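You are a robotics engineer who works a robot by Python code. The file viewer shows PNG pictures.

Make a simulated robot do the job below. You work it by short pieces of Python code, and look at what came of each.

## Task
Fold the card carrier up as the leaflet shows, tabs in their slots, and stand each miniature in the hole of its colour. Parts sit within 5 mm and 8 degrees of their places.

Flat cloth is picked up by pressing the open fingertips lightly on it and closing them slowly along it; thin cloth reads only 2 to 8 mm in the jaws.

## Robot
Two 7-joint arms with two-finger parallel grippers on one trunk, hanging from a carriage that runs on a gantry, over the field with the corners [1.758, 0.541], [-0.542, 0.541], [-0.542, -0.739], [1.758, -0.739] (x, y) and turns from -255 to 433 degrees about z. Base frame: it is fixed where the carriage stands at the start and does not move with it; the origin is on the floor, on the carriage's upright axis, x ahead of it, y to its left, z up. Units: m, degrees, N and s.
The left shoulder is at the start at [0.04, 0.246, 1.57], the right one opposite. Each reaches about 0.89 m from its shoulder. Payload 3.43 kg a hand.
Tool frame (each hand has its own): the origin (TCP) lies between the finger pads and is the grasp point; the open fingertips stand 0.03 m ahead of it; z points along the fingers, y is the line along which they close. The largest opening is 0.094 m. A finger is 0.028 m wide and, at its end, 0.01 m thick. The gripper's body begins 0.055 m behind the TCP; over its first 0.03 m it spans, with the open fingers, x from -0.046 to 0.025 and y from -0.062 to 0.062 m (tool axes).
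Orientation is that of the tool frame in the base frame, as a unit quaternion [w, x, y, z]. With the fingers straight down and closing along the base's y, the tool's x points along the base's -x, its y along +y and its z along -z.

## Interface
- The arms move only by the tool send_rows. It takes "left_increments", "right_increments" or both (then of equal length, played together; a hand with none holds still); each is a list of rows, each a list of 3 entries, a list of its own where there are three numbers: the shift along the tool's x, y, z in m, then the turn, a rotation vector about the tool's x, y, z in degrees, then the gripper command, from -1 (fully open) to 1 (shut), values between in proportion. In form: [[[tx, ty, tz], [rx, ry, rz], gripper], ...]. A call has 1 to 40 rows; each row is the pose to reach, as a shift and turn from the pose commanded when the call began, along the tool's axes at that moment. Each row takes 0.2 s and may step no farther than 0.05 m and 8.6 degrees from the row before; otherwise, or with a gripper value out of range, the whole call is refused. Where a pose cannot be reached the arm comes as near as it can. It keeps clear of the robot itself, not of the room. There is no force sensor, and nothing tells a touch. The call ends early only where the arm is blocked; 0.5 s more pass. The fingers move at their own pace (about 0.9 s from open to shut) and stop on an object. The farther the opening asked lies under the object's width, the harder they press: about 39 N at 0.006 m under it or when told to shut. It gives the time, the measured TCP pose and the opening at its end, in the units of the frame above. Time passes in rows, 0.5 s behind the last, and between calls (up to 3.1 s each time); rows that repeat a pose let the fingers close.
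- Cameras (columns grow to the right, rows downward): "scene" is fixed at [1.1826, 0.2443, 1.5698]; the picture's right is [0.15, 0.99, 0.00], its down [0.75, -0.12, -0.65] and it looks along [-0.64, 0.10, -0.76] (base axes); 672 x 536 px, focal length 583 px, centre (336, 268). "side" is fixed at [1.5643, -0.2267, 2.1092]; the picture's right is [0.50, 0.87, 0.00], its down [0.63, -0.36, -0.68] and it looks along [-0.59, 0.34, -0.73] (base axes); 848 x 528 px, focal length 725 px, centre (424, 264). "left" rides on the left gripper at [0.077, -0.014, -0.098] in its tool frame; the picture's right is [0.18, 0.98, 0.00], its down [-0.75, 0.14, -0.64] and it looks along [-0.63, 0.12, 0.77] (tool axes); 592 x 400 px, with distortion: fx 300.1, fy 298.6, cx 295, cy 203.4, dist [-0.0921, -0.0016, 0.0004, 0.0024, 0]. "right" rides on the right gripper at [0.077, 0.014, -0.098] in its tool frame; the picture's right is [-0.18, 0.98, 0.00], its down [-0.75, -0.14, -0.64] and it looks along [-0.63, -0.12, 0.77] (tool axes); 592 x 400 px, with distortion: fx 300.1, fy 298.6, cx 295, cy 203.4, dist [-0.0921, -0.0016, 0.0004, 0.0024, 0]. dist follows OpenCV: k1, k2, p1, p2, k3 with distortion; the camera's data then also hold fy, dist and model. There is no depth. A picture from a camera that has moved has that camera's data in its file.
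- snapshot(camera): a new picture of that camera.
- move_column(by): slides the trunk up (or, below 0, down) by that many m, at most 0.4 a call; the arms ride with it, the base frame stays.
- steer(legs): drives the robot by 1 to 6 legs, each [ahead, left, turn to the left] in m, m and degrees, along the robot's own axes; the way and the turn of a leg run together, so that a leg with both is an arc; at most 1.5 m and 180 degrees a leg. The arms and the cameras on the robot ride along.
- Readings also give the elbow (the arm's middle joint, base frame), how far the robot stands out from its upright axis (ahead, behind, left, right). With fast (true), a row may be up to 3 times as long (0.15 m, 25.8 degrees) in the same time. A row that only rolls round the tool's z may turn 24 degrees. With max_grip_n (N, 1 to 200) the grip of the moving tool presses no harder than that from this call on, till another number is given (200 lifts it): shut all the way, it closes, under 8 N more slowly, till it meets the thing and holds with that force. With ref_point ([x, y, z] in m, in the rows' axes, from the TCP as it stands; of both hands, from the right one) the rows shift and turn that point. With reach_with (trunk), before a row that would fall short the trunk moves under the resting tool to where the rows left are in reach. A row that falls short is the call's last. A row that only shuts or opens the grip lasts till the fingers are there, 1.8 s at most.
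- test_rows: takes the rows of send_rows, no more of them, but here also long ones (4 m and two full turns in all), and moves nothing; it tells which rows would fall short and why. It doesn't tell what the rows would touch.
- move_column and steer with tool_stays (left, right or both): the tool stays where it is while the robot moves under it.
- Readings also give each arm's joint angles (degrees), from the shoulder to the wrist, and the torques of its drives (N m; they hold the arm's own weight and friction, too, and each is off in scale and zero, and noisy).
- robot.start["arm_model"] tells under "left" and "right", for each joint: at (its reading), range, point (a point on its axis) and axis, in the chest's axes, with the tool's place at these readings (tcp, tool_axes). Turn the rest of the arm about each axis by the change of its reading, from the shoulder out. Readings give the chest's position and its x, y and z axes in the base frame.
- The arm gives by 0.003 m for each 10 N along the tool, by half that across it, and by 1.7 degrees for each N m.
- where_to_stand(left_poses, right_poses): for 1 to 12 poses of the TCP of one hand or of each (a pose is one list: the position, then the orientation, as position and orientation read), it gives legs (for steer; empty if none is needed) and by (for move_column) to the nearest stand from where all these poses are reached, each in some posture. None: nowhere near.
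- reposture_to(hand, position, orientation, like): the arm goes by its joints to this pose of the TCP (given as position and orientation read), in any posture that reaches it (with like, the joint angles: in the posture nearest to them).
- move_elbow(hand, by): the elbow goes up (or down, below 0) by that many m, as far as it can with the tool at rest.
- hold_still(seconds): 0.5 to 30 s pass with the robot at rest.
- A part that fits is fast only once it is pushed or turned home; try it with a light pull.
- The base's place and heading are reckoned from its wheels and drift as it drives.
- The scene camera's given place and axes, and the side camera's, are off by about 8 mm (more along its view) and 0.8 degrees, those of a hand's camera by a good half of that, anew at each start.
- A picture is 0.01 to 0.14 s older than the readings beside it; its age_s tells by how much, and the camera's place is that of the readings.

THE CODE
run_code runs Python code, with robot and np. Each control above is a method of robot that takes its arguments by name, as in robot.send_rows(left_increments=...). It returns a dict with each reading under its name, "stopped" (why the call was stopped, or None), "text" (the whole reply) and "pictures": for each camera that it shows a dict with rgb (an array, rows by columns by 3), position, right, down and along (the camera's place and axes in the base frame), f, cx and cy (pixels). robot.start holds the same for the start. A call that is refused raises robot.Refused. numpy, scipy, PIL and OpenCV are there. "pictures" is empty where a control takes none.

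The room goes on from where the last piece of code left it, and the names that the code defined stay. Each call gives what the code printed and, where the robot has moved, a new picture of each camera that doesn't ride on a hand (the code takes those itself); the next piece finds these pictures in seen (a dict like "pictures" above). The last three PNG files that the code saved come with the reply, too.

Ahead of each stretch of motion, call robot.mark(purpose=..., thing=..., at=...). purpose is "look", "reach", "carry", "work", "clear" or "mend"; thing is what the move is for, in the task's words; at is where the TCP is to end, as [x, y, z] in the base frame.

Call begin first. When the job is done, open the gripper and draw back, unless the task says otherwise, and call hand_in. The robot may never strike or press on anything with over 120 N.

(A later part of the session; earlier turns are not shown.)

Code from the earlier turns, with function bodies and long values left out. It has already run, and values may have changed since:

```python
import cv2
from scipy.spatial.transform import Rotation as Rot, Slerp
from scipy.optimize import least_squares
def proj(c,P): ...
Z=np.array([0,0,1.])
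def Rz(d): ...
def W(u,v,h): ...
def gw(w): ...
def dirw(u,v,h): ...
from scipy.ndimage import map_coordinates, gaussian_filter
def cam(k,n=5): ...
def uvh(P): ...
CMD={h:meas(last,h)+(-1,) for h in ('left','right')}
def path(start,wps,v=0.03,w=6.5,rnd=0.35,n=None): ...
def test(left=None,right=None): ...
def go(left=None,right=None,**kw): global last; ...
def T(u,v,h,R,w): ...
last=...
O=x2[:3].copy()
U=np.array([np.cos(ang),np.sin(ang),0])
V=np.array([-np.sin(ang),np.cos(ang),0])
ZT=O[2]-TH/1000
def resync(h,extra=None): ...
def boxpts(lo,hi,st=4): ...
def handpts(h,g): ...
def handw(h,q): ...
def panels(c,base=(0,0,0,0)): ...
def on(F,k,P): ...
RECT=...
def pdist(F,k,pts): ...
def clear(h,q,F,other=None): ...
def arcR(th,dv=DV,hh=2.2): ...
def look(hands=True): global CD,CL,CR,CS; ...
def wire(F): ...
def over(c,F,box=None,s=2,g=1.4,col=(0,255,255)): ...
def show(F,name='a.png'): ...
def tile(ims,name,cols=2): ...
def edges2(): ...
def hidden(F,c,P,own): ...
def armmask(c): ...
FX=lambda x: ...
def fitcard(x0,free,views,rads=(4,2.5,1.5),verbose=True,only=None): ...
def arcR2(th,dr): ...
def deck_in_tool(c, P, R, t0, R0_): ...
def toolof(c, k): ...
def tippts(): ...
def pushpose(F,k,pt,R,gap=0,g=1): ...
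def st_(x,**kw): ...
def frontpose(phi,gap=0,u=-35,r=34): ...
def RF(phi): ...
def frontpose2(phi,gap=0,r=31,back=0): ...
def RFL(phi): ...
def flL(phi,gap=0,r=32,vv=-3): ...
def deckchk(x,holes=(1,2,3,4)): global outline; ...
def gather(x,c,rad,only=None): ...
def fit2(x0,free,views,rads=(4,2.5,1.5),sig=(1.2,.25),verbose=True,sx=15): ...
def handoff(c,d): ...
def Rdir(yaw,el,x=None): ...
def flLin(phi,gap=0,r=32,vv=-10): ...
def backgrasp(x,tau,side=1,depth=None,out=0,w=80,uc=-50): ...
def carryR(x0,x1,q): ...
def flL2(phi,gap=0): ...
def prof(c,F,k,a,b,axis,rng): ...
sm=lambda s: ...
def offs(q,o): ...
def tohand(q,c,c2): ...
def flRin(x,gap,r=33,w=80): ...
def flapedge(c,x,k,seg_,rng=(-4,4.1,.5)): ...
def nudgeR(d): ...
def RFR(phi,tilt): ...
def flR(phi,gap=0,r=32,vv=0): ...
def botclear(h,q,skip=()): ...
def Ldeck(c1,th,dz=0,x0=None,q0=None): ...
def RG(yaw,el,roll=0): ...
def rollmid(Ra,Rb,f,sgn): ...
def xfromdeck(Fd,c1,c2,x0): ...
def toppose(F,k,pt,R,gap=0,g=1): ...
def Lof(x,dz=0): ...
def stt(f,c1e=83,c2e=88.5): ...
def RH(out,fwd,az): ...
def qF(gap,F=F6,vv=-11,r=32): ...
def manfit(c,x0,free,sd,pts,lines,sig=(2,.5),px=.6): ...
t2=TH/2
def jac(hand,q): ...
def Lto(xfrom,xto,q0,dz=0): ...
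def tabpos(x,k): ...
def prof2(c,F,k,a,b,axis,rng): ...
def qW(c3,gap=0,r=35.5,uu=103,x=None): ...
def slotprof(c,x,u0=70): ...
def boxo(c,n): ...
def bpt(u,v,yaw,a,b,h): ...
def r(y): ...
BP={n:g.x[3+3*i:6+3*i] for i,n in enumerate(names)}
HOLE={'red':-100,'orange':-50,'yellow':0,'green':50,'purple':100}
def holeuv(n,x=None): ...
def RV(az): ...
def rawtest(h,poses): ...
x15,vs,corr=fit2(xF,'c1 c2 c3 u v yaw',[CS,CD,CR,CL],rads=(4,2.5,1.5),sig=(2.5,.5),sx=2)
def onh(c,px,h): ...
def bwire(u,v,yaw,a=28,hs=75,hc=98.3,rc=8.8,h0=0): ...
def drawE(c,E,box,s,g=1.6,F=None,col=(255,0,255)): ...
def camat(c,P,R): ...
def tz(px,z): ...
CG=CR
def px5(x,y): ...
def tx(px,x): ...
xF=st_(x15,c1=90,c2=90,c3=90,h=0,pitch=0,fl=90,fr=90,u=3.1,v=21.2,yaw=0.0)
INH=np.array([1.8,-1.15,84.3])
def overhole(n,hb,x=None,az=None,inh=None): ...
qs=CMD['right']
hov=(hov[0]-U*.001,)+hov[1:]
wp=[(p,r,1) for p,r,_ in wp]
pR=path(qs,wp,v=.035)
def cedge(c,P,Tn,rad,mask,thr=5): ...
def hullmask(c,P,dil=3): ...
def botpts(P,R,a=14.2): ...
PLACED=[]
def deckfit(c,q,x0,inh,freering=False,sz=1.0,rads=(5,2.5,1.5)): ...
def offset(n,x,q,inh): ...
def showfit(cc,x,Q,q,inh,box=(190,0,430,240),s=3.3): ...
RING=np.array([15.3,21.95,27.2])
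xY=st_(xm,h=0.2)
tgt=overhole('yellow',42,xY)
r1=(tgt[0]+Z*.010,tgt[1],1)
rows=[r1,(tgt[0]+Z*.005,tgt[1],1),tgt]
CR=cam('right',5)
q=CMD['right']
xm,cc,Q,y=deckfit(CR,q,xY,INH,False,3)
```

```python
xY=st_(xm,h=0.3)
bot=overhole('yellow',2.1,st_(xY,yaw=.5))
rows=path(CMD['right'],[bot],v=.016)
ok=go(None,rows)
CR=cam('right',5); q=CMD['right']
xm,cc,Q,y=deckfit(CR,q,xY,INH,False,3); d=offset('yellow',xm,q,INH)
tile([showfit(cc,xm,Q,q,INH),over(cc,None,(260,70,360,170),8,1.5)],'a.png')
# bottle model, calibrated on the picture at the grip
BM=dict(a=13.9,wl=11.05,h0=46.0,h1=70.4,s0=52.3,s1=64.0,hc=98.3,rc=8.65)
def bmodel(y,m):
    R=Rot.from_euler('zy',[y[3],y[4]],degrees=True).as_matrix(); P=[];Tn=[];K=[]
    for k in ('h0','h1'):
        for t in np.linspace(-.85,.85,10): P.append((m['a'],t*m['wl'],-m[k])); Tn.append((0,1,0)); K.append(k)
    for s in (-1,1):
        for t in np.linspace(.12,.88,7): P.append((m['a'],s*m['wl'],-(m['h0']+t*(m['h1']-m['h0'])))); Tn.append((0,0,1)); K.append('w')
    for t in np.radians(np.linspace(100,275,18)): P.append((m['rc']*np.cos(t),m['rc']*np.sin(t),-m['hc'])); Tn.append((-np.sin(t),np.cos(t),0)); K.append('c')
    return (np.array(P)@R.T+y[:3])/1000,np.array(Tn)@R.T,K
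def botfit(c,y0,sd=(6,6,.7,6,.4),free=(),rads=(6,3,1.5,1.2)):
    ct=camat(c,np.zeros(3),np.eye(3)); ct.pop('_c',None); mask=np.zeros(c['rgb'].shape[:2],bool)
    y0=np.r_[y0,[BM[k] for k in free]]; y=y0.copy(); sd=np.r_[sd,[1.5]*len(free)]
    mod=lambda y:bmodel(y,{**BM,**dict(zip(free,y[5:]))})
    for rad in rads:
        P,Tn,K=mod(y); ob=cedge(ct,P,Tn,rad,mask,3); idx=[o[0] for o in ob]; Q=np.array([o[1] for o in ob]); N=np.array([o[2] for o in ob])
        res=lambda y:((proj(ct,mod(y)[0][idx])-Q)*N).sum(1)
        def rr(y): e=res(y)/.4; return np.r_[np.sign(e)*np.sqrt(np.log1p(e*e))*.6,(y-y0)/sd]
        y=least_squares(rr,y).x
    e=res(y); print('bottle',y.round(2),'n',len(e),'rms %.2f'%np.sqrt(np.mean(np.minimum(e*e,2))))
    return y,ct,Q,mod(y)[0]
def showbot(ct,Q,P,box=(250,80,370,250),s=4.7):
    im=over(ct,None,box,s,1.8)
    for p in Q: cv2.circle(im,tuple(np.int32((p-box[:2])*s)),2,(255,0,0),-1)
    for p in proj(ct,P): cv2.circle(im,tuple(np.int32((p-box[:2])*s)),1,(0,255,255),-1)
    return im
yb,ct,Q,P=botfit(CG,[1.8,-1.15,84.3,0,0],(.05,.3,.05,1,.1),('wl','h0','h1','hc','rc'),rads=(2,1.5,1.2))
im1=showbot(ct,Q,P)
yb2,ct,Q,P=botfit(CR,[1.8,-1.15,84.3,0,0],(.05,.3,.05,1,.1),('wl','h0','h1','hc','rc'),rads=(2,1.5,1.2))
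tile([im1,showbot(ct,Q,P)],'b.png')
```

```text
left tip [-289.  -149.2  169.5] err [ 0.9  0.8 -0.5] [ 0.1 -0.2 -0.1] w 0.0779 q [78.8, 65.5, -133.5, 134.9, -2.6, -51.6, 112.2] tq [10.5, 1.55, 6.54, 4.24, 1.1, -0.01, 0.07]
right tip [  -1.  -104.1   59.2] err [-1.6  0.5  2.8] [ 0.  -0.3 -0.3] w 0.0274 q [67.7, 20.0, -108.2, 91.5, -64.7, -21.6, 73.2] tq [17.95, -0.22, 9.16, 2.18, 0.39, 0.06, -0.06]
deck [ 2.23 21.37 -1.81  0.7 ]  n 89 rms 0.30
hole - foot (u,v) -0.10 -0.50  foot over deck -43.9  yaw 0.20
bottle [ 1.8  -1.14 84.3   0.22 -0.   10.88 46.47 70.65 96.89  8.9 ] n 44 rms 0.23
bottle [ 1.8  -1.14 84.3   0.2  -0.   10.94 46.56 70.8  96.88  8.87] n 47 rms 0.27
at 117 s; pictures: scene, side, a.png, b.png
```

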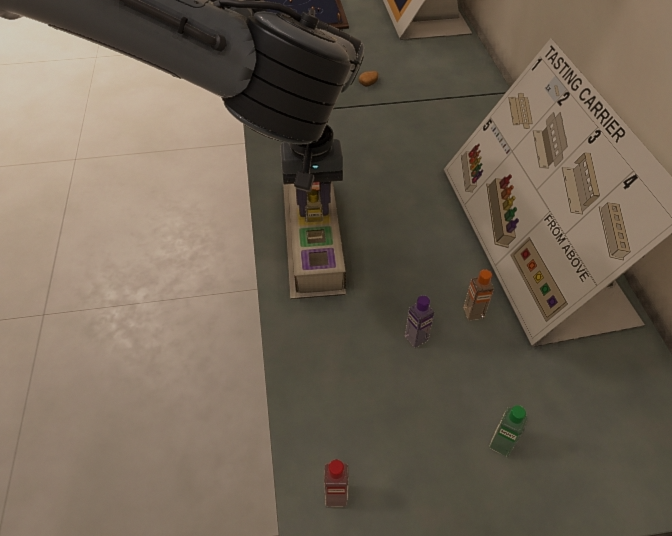

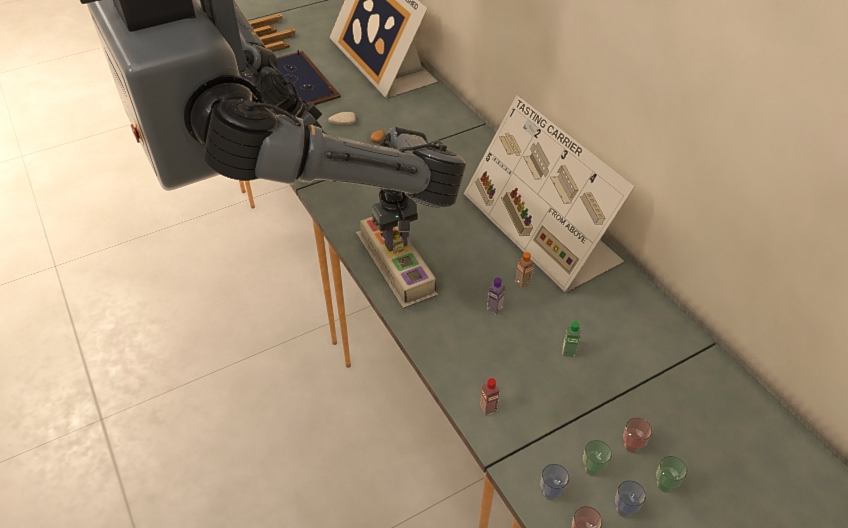

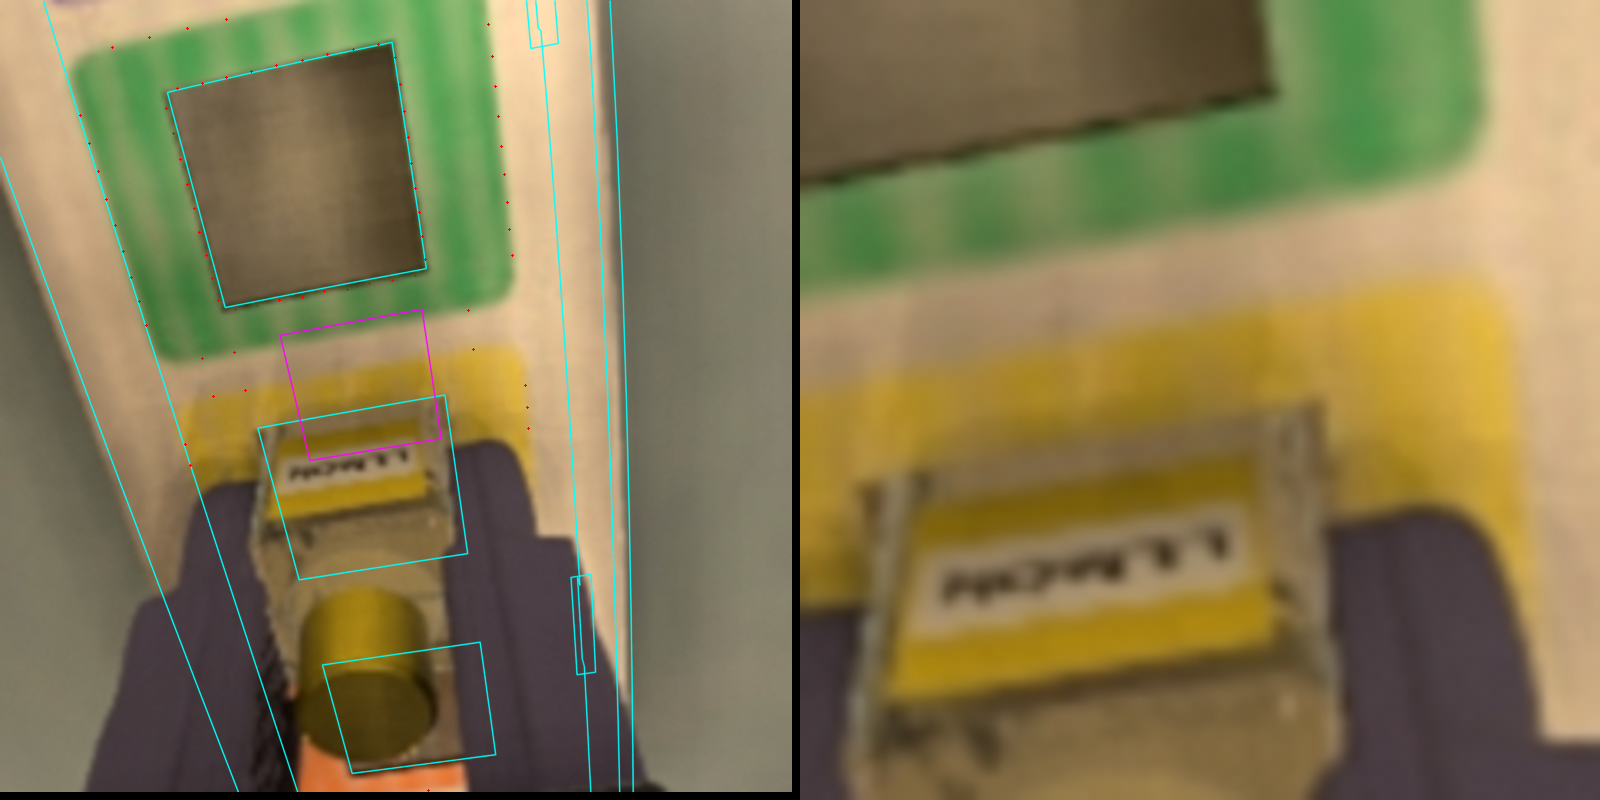

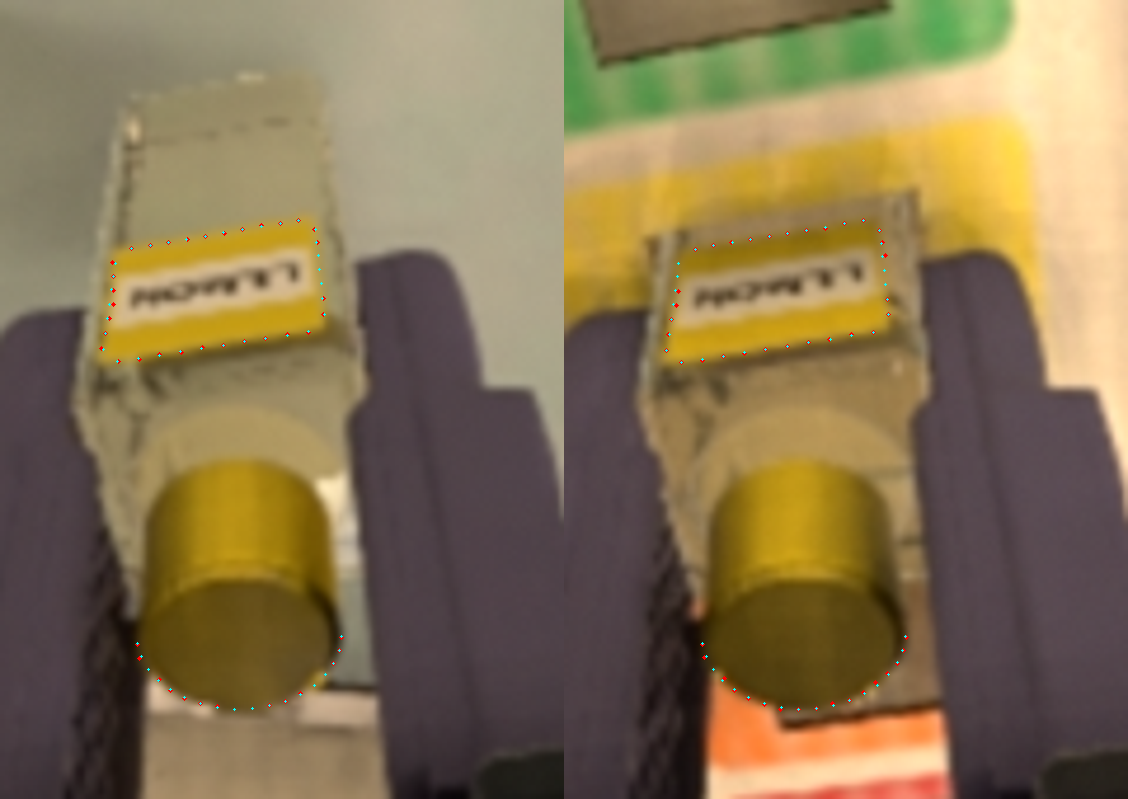

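```python
BM.update(wl=10.9,h0=46.5,h1=70.7,hc=96.9,rc=8.9)
xF=st_(xF,u=2.2,v=21.9,yaw=.5,h=0.3)
PLACED=['yellow']
def bposes(skip=()):
    return {n:(np.r_[holeuv(n)[:2],xF[8],2.5] if n in PLACED else np.r_[BP[n],0]) for n in BP if n not in skip}
def bdist(pts,b):
    p=np.array([(pts-O)@U,(pts-O)@V,pts[:,2]-ZT]).T*1000; p=p-[b[0],b[1],b[3]]; p=p@Rz(b[2])
    d1=np.abs(p-[0,0,39])-[14,14,39]; d1=np.linalg.norm(np.maximum(d1,0),axis=1)+np.minimum(d1.max(1),0)
    d2=np.c_[np.hypot(p[:,0],p[:,1])-9,p[:,2]-99.5]; d2=np.linalg.norm(np.maximum(d2,0),axis=1)+np.minimum(d2.max(1),0)
    return np.minimum(d1,d2).min()
def leaf(pts):
    a=np.array([.60,ZT]); b=np.array([.75,1.07]); t=(b-a)/np.linalg.norm(b-a); m=(pts[:,0]>.30)&(pts[:,0]<.77)
    return 999 if not m.any() else (-((pts[m,1]-a[0])*t[1]-(pts[m,2]-a[1])*t[0])).min()*1000
def sweep(start,rows,carry=None,inh=None):
    out={}; Ff=FX(xF); prev=start
    for q in rows:
        for f in (.34,.67,1):
            qq=(prev[0]+(q[0]-prev[0])*f,Slerp([0,1],Rot.from_matrix([prev[1],q[1]]))(f).as_matrix(),prev[2]+(q[2]-prev[2])*f)
            al=np.vstack(handw('right',qq if not carry else (qq[0],qq[1],gw(28))))[::2]
            if carry:
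                g_=np.array([(a,b,-h) for a in (-14,0,14) for b in (-14,0,14) for h in (0,20,40,60)])
                al=np.vstack([al,qq[0]+(g_+inh)@qq[1].T/1000])
            for n,b in bposes((carry,)).items(): out[n]=min(out.get(n,999),round(bdist(al,b),1))
            out['carrier']=min(out.get('carrier',999),min(pdist(Ff,k,al) for k in RECT)); out['leaflet']=min(out.get('leaflet',999),round(leaf(al)))
        prev=q
    return {k:v for k,v in out.items() if v<60}
print(uvh(W(10,20,30)), (W(10,20,30)-O)@U)
def to_next(n,qs,w=54):
    u,v,yaw=BP[n]; R=RV(90+yaw); gq=T(u,v,54,R,w); p0=uvh(qs[0]); d=np.array([u,v])-p0[:2]; e=d/np.linalg.norm(d)
    Rm=lambda f:rollmid(qs[1],R,f,0)[0]
    wp=[(qs[0]+Z*.040,qs[1],gw(w)),T(*(p0[:2]+e*18),120,Rm(.08),w),T(*(np.array([u,v])-e*25),120,Rm(.9),w),T(u,v,100,R,w),gq]
    return path((qs[0],qs[1],gw(w)),wp,v=.04,rnd=.22)
qs=CMD['right']; opn=(qs[0]+Z*.0015,qs[1],gw(50))
pR=to_next('orange',opn); print(len(pR),[uvh(p[0]+p[1][:,2]*.03).round(0).tolist() for p in pR]); print(sweep(opn,pR)); print(test(None,[opn]+pR))
```

```text
[10. 20. 30.] 0.010000000000000004
code78:8: RuntimeWarning: invalid value encountered in divide
  za,zb=Ra[:,2],Rb[:,2]; ax=np.cross(za,zb); an=np.arcsin(np.linalg.norm(ax)); ax/=np.linalg.norm(ax)
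numpy/linalg/_linalg.py:2431: RuntimeWarning: invalid value encountered in det
  r = _umath_linalg.det(a, signature=signature)
Traceback (most recent call last):
  File "code127", line 34, in <module>
    pR=to_next('orange',opn); print(len(pR),[uvh(p[0]+p[1][:,2]*.03).round(0).tolist() for p in pR]); print(sweep(opn,pR)); print(test(None,[opn]+pR))
  File "code127", line 31, in to_next
    wp=[(qs[0]+Z*.040,qs[1],gw(w)),T(*(p0[:2]+e*18),120,Rm(.08),w),T(*(np.array([u,v])-e*25),120,Rm(.9),w),T(u,v,100,R,w),gq]
                                                        ~~^^^^^
  File "code127", line 30, in <lambda>
    Rm=lambda f:rollmid(qs[1],R,f,0)[0]
                ~~~~~~~^^^^^^^^^^^^^
  File "code78", line 10, in rollmid
    Rs=Rot.from_rotvec(ax*an).as_matrix()@Ra; rl=np.degrees(Rot.from_matrix(Rs.T@Rb).as_rotvec()[2])
                                                            ~~~~~~~~~~~~~~~^^^^^^^^^
numpy.linalg.LinAlgError: SVD did not converge
at 117 s; pictures: none, as the robot has not moved
```

```python
def Rmid(Ra,Rb,f): return Slerp([0,1],Rot.from_matrix([Ra,Rb]))(f).as_matrix()
def to_next(n,qs,w=54):
    u,v,yaw=BP[n]; R=RV(90+yaw); gq=T(u,v,55,R,w); p0=uvh(qs[0]); d=np.array([u,v])-p0[:2]; e=d/np.linalg.norm(d)
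    Rm=lambda f:Rmid(qs[1],R,f)
    wp=[(qs[0]+Z*.040,qs[1],gw(w)),T(*(p0[:2]+e*18),120,Rm(.08),w),T(*(np.array([u,v])-e*25),120,Rm(.9),w),T(u,v,100,R,w),gq]
    return path((qs[0],qs[1],gw(w)),wp,v=.04,rnd=.22)
pR=to_next('orange',opn); print(len(pR),[uvh(p[0]+p[1][:,2]*.03).round(0).tolist() for p in pR]); print(sweep(opn,pR)); print(test(None,[opn]+pR))
```

```text
12 [[0.0, -105.0, 71.0], [6.0, -98.0, 104.0], [25.0, -74.0, 120.0], [50.0, -44.0, 120.0], [75.0, -13.0, 120.0], [100.0, 18.0, 120.0], [126.0, 48.0, 120.0], [151.0, 79.0, 120.0], [175.0, 109.0, 118.0], [194.0, 133.0, 101.0], [199.0, 138.0, 68.0], [199.0, 138.0, 55.0]]
{'orange': 9.0, 'yellow': 8.6, 'purple': 48.4, 'carrier': 14.3, 'leaflet': 32}
every row is in reach
at 117 s; pictures: scene, side
```

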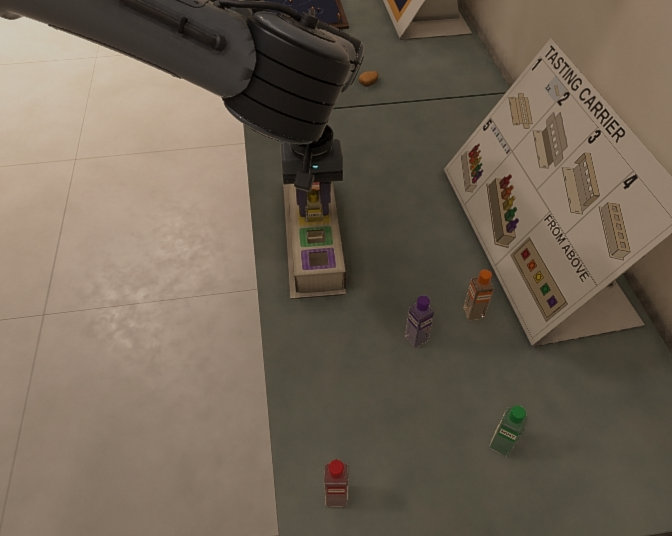

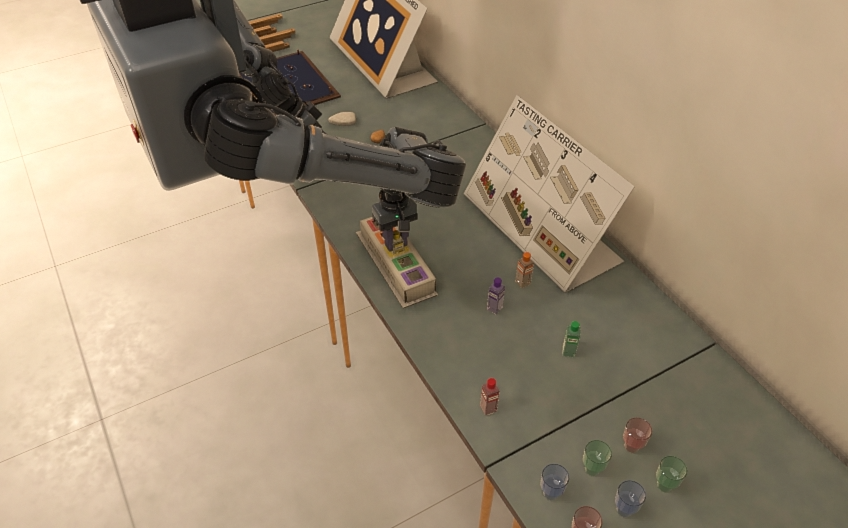

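```python
def to_next(n,qs,w=56):
    u,v,yaw=BP[n]; R=RV(90+yaw); gq=T(u,v,55,R,w); p0=uvh(qs[0]); d=np.array([u,v])-p0[:2]; e=d/np.linalg.norm(d)
    Rm=lambda f:Rmid(qs[1],R,f)
    wp=[(qs[0]+Z*.044,qs[1],gw(w)),T(*(p0[:2]+e*18),122,Rm(.08),w),T(*(np.array([u,v])-e*22),124,Rm(.92),w),T(u,v,106,R,w),gq]
    return path((qs[0],qs[1],gw(w)),wp,v=.037,rnd=.22)
def release_and_reach(n):
    qs=CMD['right']; opn=(qs[0],qs[1],gw(52)); pR=to_next(n,opn); s=sweep(opn,pR); t=test(None,[opn]+pR); print(len(pR),s,t)
    if min(s.values())<6 or 'every row' not in t: return False
    robot.mark(purpose='clear',thing=PLACED[-1]+' miniature',at=[float(a) for a in qs[0]+Z*.05])
    if not go(None,[opn]): return False
    robot.mark(purpose='reach',thing=n+' miniature',at=[float(a) for a in pR[-1][0]])
    return go(None,pR)
ok=release_and_reach('orange')
CR=cam('right',6)
yb,ct,Q,P=botfit(CR,[0,-1.15,86,0,0])
tile([showbot(ct,Q,P),over(CR,None,None,1.35,1.5)],'a.png')
```

```text
14 {'orange': 13.4, 'yellow': 11.7, 'purple': 47.5, 'carrier': 12.2, 'leaflet': 31} every row is in reach
left tip [-289.1 -149.3  169.5] err [ 0.8  0.7 -0.5] [ 0.1 -0.2 -0.1] w 0.0779 q [78.8, 65.5, -133.5, 134.9, -2.7, -51.6, 112.2] tq [11.29, 2.36, 6.71, 4.43, 1.01, -0.03, 0.12]
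right tip [  -1.5 -104.9   56.5] err [-2.1 -0.3  0.1] [ 0.  -0.2 -0.3] w 0.0522 q [67.7, 20.0, -108.2, 91.4, -64.5, -21.6, 73.0] tq [18.88, -1.23, 9.38, 2.3, 0.07, 0.02, -0.03]
left tip [-289.3 -149.2  169.7] err [ 0.6  0.8 -0.3] [ 0.1 -0.2 -0.1] w 0.0779 q [78.5, 65.3, -133.6, 134.6, -2.0, -51.5, 111.8] tq [10.51, 1.7, 6.49, 4.19, 1.09, 0.05, 0.08]
right tip [197.  134.8  55.6] err [-2.  -3.7  0.6] [-0.   0.3  0.1] w 0.0561 q [70.1, 11.2, -119.7, 23.3, -56.7, 20.6, 20.6] tq [25.54, 1.68, 3.63, -3.4, 0.08, -0.02, -0.01]
bottle [-1.36 -4.85 86.29 15.23 -0.19] n 36 rms 0.33
at 121 s; pictures: scene, side, a.png
```

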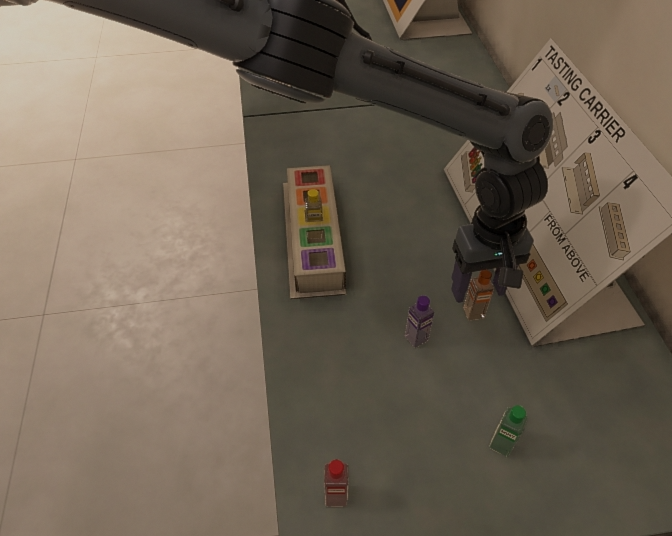

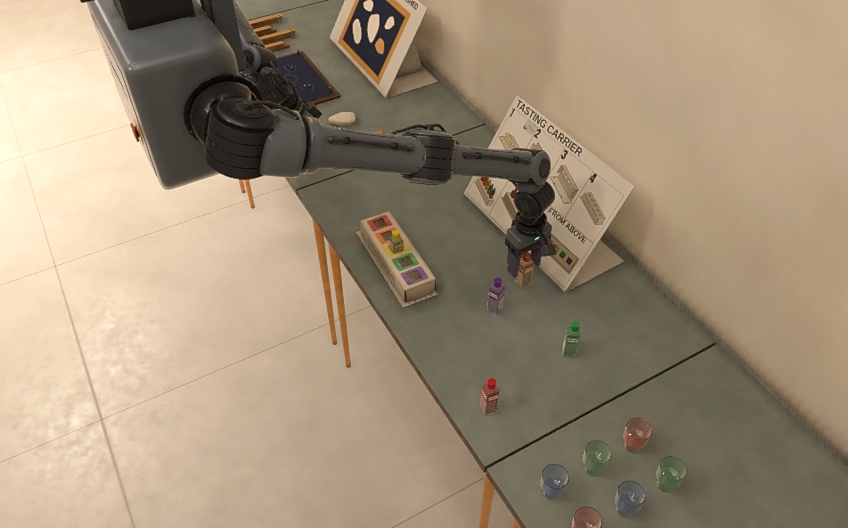

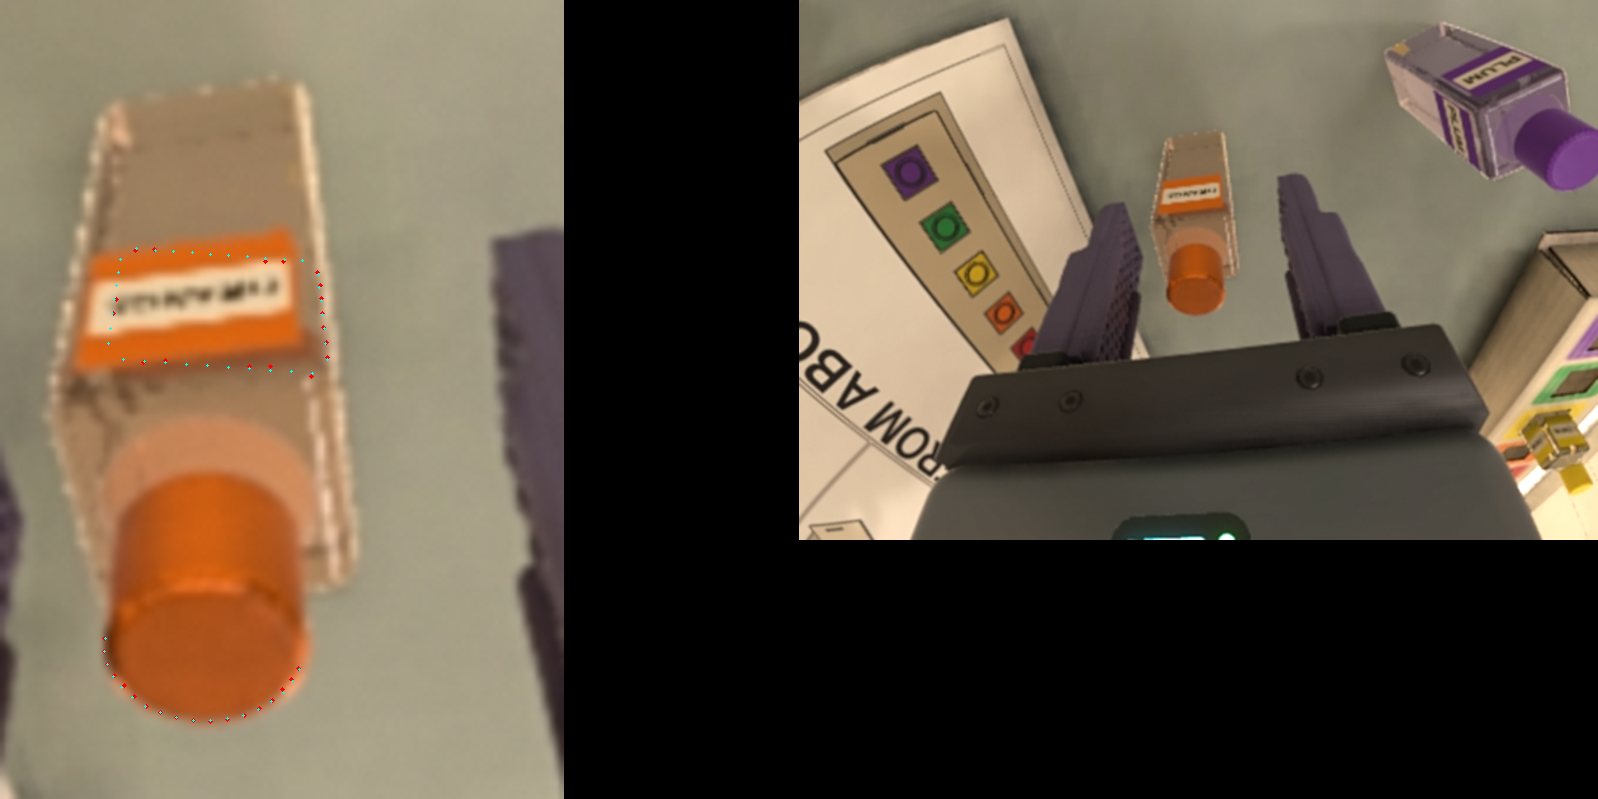

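```python
def botfit2(c,y0,sd=(6,6,.7,4,.4)):
    ct=camat(c,np.zeros(3),np.eye(3)); ct.pop('_c',None); mask=np.zeros(c['rgb'].shape[:2],bool); y=np.array(y0,float)
    for rad in (12,6,3):
        P,Tn,K=bmodel(y,BM); ii=np.array([i for i,k in enumerate(K) if k=='c']); ob=cedge(ct,P[ii],Tn[ii],rad,mask,3)
        idx=ii[[o[0] for o in ob]]; Q=np.array([o[1] for o in ob]); N=np.array([o[2] for o in ob])
        y[:2]=least_squares(lambda p:((proj(ct,bmodel(np.r_[p,y[2:]],BM)[0][idx])-Q)*N).sum(1),y[:2],loss='soft_l1',f_scale=.7).x
    return botfit(c,y,sd,rads=(2.5,2,1.5,1.2))
yb,ct,Q,P=botfit2(CR,[0,-1.15,86,0,0])
tile([showbot(ct,Q,P)],'a.png',1)
```

```text
bottle [ 1.02 -4.4  85.    2.77  0.25] n 45 rms 0.42
at 121 s; pictures: a.png
```

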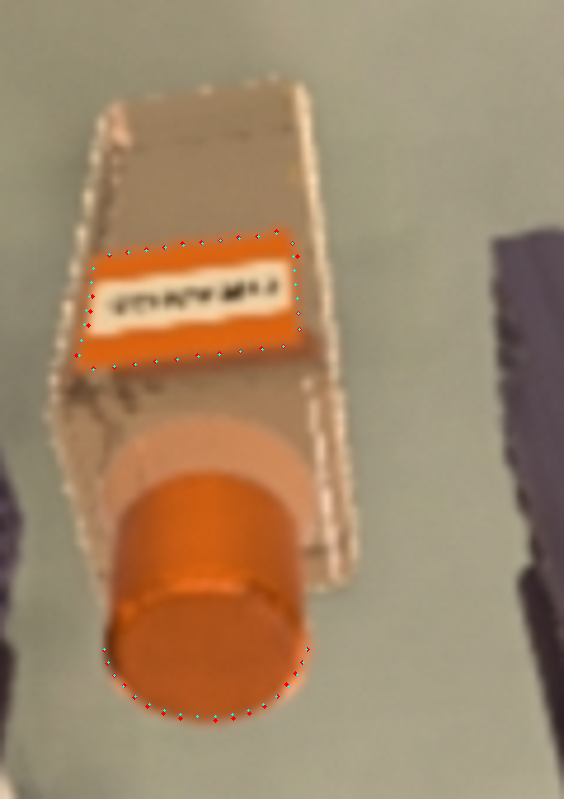

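```python
def grip(yb):
    q=CMD['right']; P=q[0]+q[1]@np.array([yb[0]-1.2,yb[1]+1.15,0])/1000; R=q[1]@Rot.from_euler('z',yb[3]-.2,degrees=True).as_matrix()
    ok=go(None,[(P,R,gw(42)),(P,R,1)],max_grip_n=22)
    c=cam('right',6); y,ct,Q,Pp=botfit2(c,[1.2,-1.15,yb[2],0,0]); return ok,y,showbot(ct,Q,Pp)
def carry_to(n,y,via):
    inh=y[:3].copy(); qs=CMD['right']; hov=overhole(n,56,inh=inh); p0=uvh(qs[0]+qs[1]@inh/1000)
    pts=[np.array(p0[:2])]+[np.array(v_,float) for v_ in via]+[holeuv(n)[:2]]
    L=np.r_[0,np.cumsum([np.linalg.norm(b-a) for a,b in zip(pts,pts[1:])])]
    def at(s,h): R=Rmid(qs[1],hov[1],min(1,s/L[-1]*1.25)); return (W(np.interp(s,L,[p[0] for p in pts]),np.interp(s,L,[p[1] for p in pts]),h)-R@inh/1000,R,1)
    ss=sorted([(2,25),(45,62)]+[(s,68) for s in L[1:-1]]+[(L[-1]-18,65)])
    rows=path(qs,[at(*s) for s in ss]+[hov],v=.037,rnd=.25)
    s=sweep(qs,rows,n,inh); t=test(None,rows); print(len(rows),s,t)
    if min(s.values())<6 or 'every row' not in t: return False
    robot.mark(purpose='carry',thing=n+' miniature',at=[float(a) for a in overhole(n,2.5,inh=inh)[0]])
    return go(None,rows)
def sight(n,y):
    c=cam('right',6); q=CMD['right']
    y2,ct,Q,Pp=botfit(c,y,(2,2,.3,2,.6),rads=(2,1.5,1.2))
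    xm,cc,Q,_=deckfit(c,q,xF,y2[:3],False,2); d=offset(n,xm,q,y2[:3])
    return xm,y2,[showfit(cc,xm,Q,q,y2[:3]),over(cc,None,(260,70,360,170),8,1.5)]
ok,yO,im=grip(yb)
if ok and 0.026<last['right_width']<0.029 and abs(yO[1]+1.15)<1:
    ok=carry_to('orange',yO,[(-42,-52)])
    if ok: xm,yO2,ims=sight('orange',yO); tile(ims,'a.png')
tile([im],'b.png',1)
```

```text
left tip [-289.2 -149.4  169.4] err [ 0.7  0.6 -0.6] [ 0.1 -0.2 -0.1] w 0.0779 q [78.5, 65.3, -133.6, 134.6, -2.0, -51.5, 111.8] tq [11.05, 2.19, 6.68, 4.44, 1.02, -0.03, 0.13]
right tip [197.6 140.   55. ] err [-1.3 -1.7  0. ] [ 0.  -0.2 -0. ] w 0.0275 q [69.2, 7.9, -124.1, 17.5, -56.0, 25.5, 23.7] tq [25.53, 0.1, 2.44, -3.62, -0.04, 0.02, -0.05]
bottle [ 0.31 -1.27 84.53  0.5   0.04] n 42 rms 0.33
13 {'yellow': 17.0, 'carrier': 7.9, 'leaflet': 24} every row is in reach
left tip [-289.1 -149.2  169.6] err [ 0.7  0.8 -0.4] [ 0.1 -0.3 -0.1] w 0.0779 q [78.8, 65.5, -133.5, 134.9, -2.6, -51.6, 112.2] tq [10.43, 1.57, 6.62, 4.25, 1.03, -0.04, 0.12]
right tip [ -48.3 -105.4  111. ] err [-0.2 -0.2  0.5] [-0.2  0.1  0.2] w 0.0277 q [73.2, 14.0, -106.4, 93.6, -70.5, -17.3, 81.6] tq [19.83, -0.79, 10.78, 2.19, 0.06, 0.07, 0.0]
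bottle [ 0.56 -1.31 84.33  0.38  0.13] n 39 rms 0.37
deck [ 1.74 21.35 -0.16  0.24]  n 54 rms 0.15
hole - foot (u,v) -0.70 -0.40  foot over deck 8.6  yaw -0.26
at 126 s; pictures: scene, side, a.png, b.png
```

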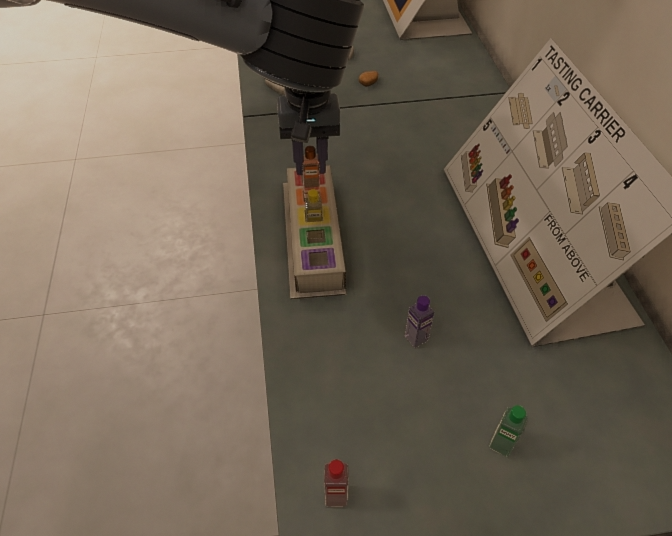

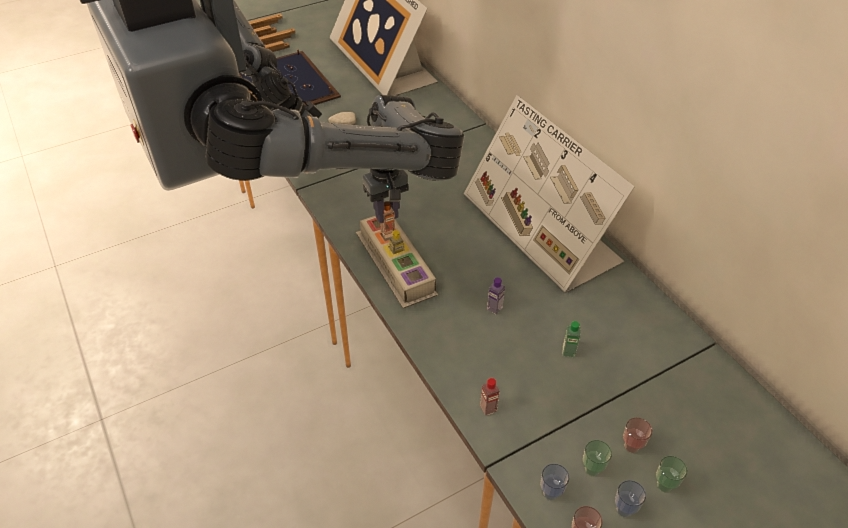

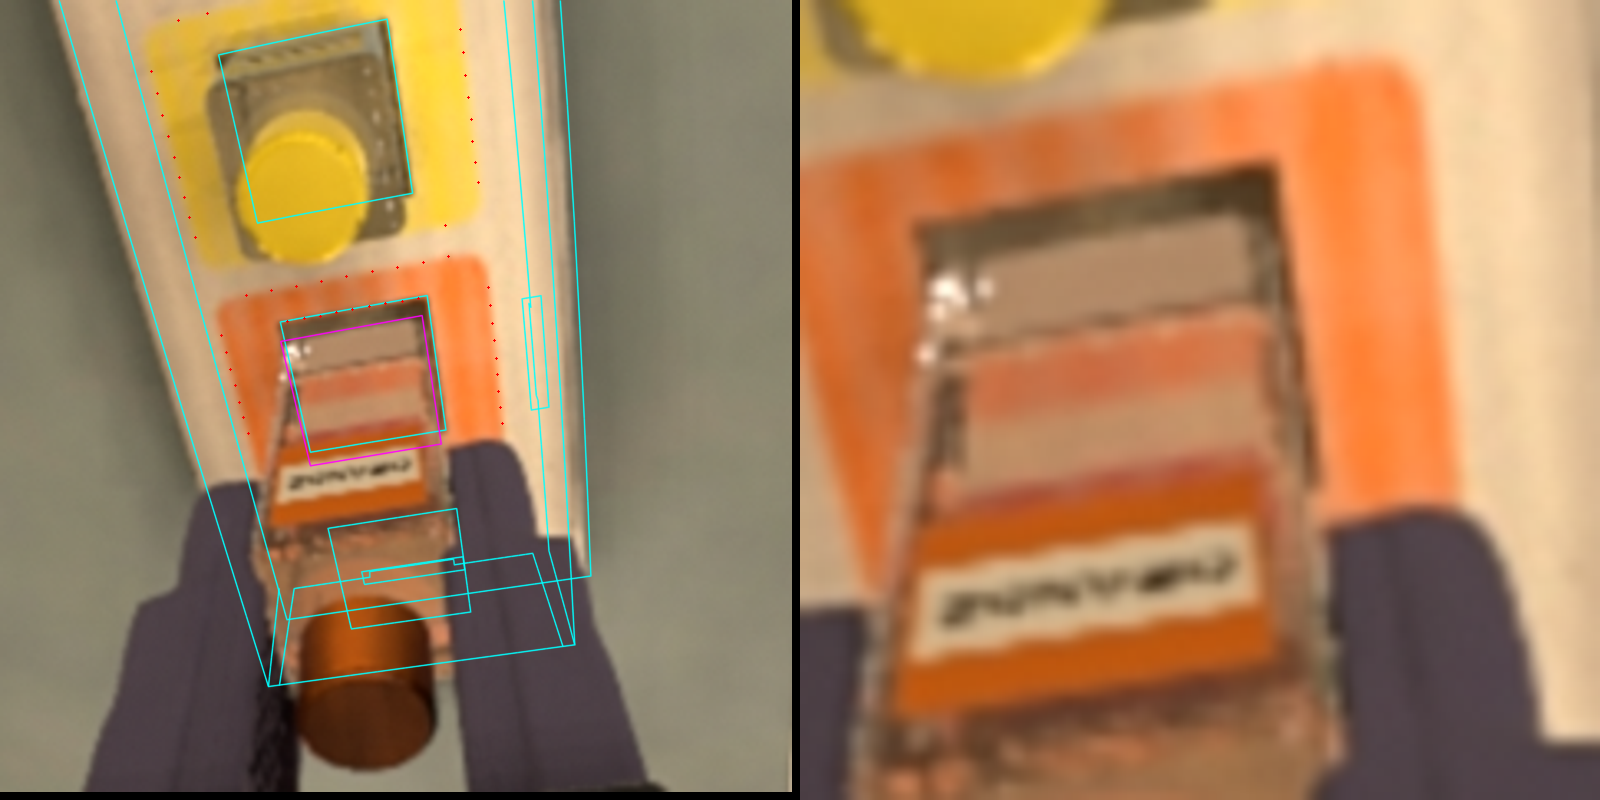

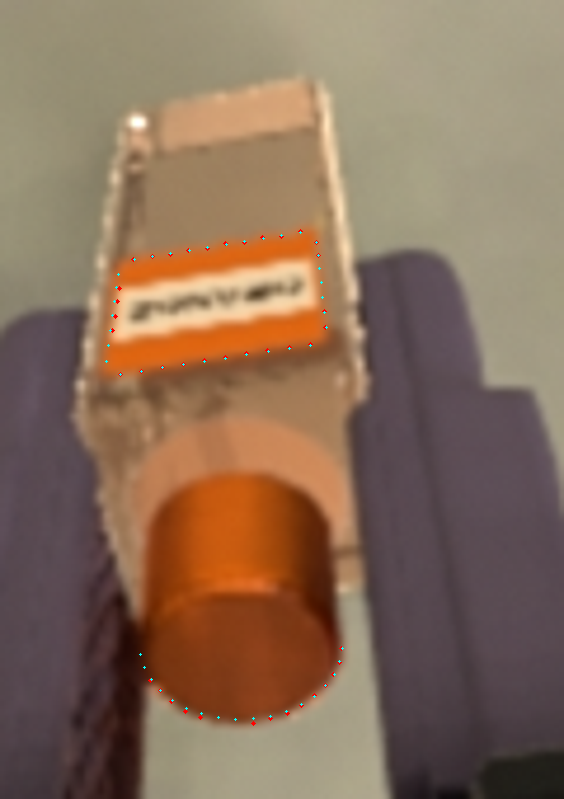

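```python
def insert(n,xm,y):
    inh=y[:3]; x=st_(xm,yaw=(xm[8]+xF[8])/2); 
    def at(hb):
        hu,hv,hh=holeuv(n,xm); R=RV(90+x[8]); return (W(hu,hv,hb+xm[7])-R@inh/1000,R,1)
    rows=[at(h) for h in (52.5,47.5,40,27,14,6,3.3)]
    ok=go(None,rows)
    c=cam('right',5); q=CMD['right']
    y2,ct,Q,Pp=botfit(c,y,(2,2,2,2,.6),rads=(2,1.5,1.2))
    x2,cc,Q,_=deckfit(c,q,xm,y2[:3],False,3); offset(n,x2,q,y[:3])
    return ok,x2,[showfit(cc,x2,Q,q,y[:3]),over(cc,None,(260,70,360,170),8,1.5)]
ok,x2,ims=insert('orange',xm,yO2); tile(ims,'a.png')
```

```text
left tip [-289.1 -149.4  169.4] err [ 0.8  0.6 -0.6] [ 0.1 -0.2 -0.1] w 0.0779 q [78.8, 65.5, -133.5, 134.9, -2.6, -51.6, 112.2] tq [11.08, 2.19, 6.71, 4.45, 1.07, -0.02, 0.11]
right tip [ -48.3 -105.    58.1] err [0.4 0.4 0.6] [ 0.1 -0.1 -0. ] w 0.0277 q [68.2, 12.1, -109.1, 86.3, -64.8, -19.9, 76.4] tq [19.52, -1.33, 10.19, 2.49, 0.1, 0.02, 0.03]
bottle [ 0.6  -1.19 83.63  0.32 -0.18] n 42 rms 0.43
deck [ 1.42 21.45 -0.71  0.5 ]  n 35 rms 0.21
hole - foot (u,v) -0.30 -0.10  foot over deck -43.9  yaw 0.13
at 128 s; pictures: scene, side, a.png
```

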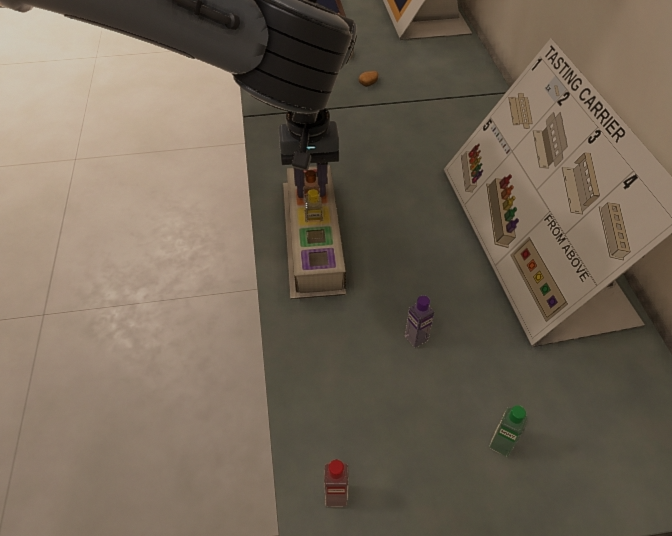

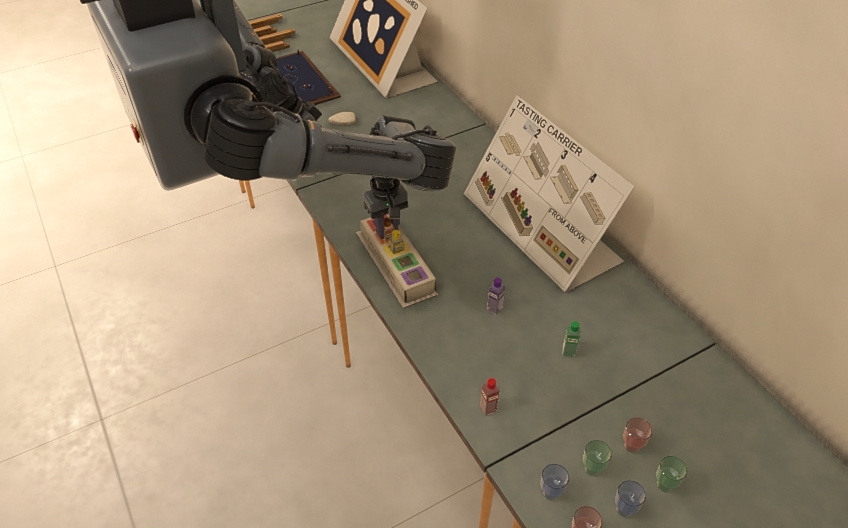

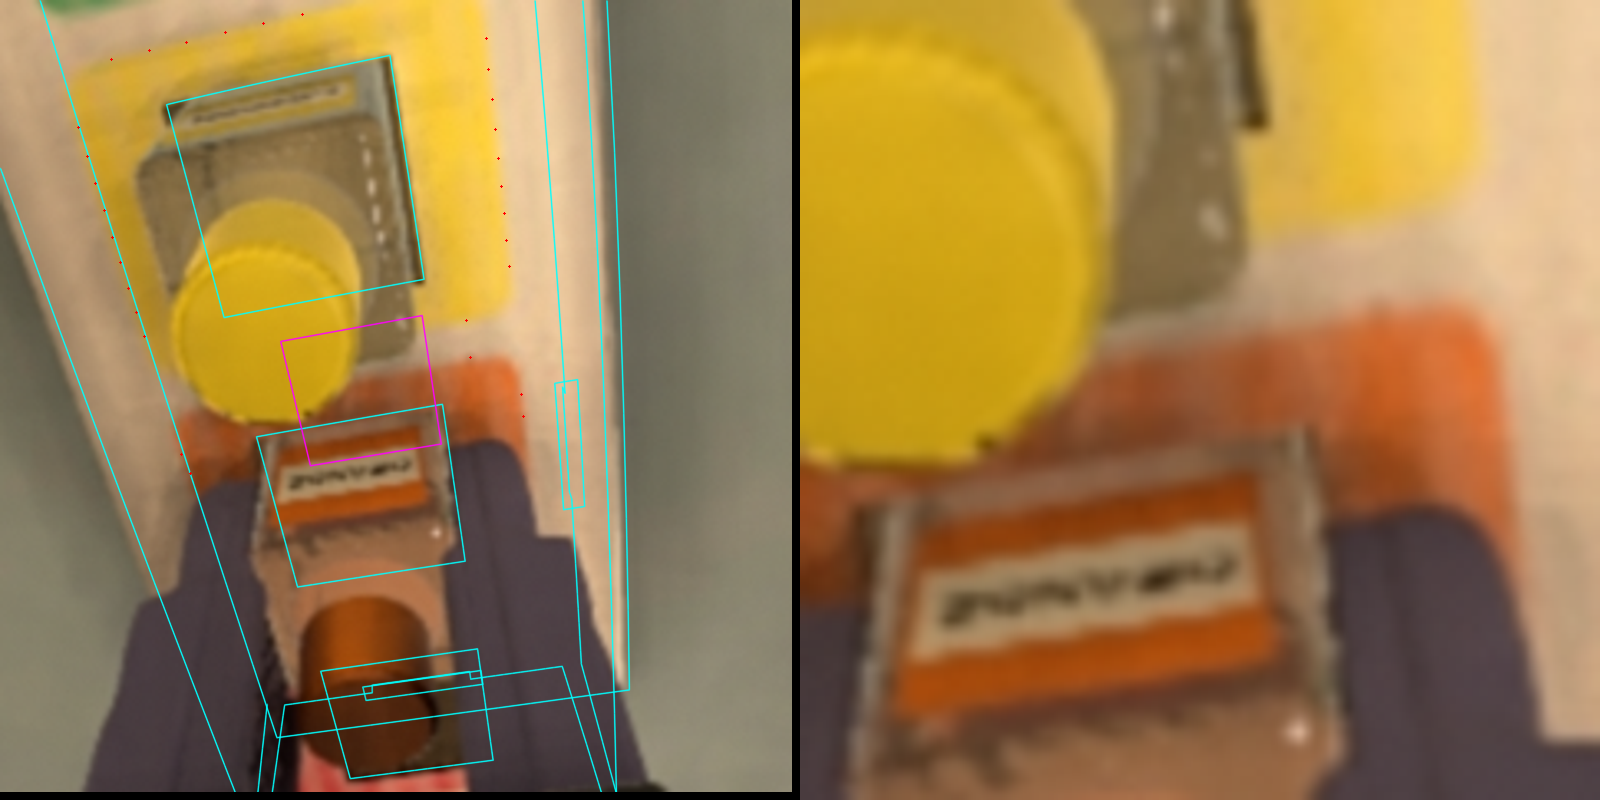

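```python
PLACED.append('orange'); xF=st_(xF,u=1.7,v=21.4,h=0)
ok=release_and_reach('red')
if ok:
    CR=cam('right',6); yb,ct,Q,P=botfit2(CR,[0,-1.15,85,0,0])
    tile([showbot(ct,Q,P),over(CR,None,None,1.35,1.5)],'a.png')
```

```text
19 {'red': 13.9, 'orange': 11.8, 'yellow': 24.4, 'carrier': 13.8} every row is in reach
left tip [-289.2 -149.4  169.4] err [ 0.7  0.6 -0.6] [ 0.1 -0.2 -0.1] w 0.0779 q [78.8, 65.5, -133.5, 134.9, -2.6, -51.6, 112.2] tq [11.01, 2.03, 6.69, 4.51, 1.01, -0.05, 0.11]
right tip [ -48.3 -105.    58. ] err [0.4 0.4 0.5] [ 0.1 -0.1 -0. ] w 0.0525 q [68.2, 12.1, -109.1, 86.3, -64.8, -19.9, 76.4] tq [19.62, -1.37, 9.89, 2.0, -0.07, 0.1, -0.04]
left tip [-289.2 -149.3  169.5] err [ 0.7  0.7 -0.5] [ 0.1 -0.2 -0.1] w 0.0779 q [78.8, 65.5, -133.5, 134.9, -2.7, -51.6, 112.2] tq [11.16, 2.27, 6.67, 4.23, 1.01, 0.03, 0.12]
right tip [ 465.7 -109.7   53.9] err [-0.9 -0.7 -1.1] [0.  0.1 0.3] w 0.0555 q [71.4, 72.8, -117.8, 83.8, -44.2, -0.8, 20.8] tq [12.2, 5.65, 8.13, -0.02, 0.04, 0.04, -0.01]
bottle [-0.07 -2.02 84.14  0.43  0.06] n 42 rms 0.46
at 133 s; pictures: scene, side, a.png
```

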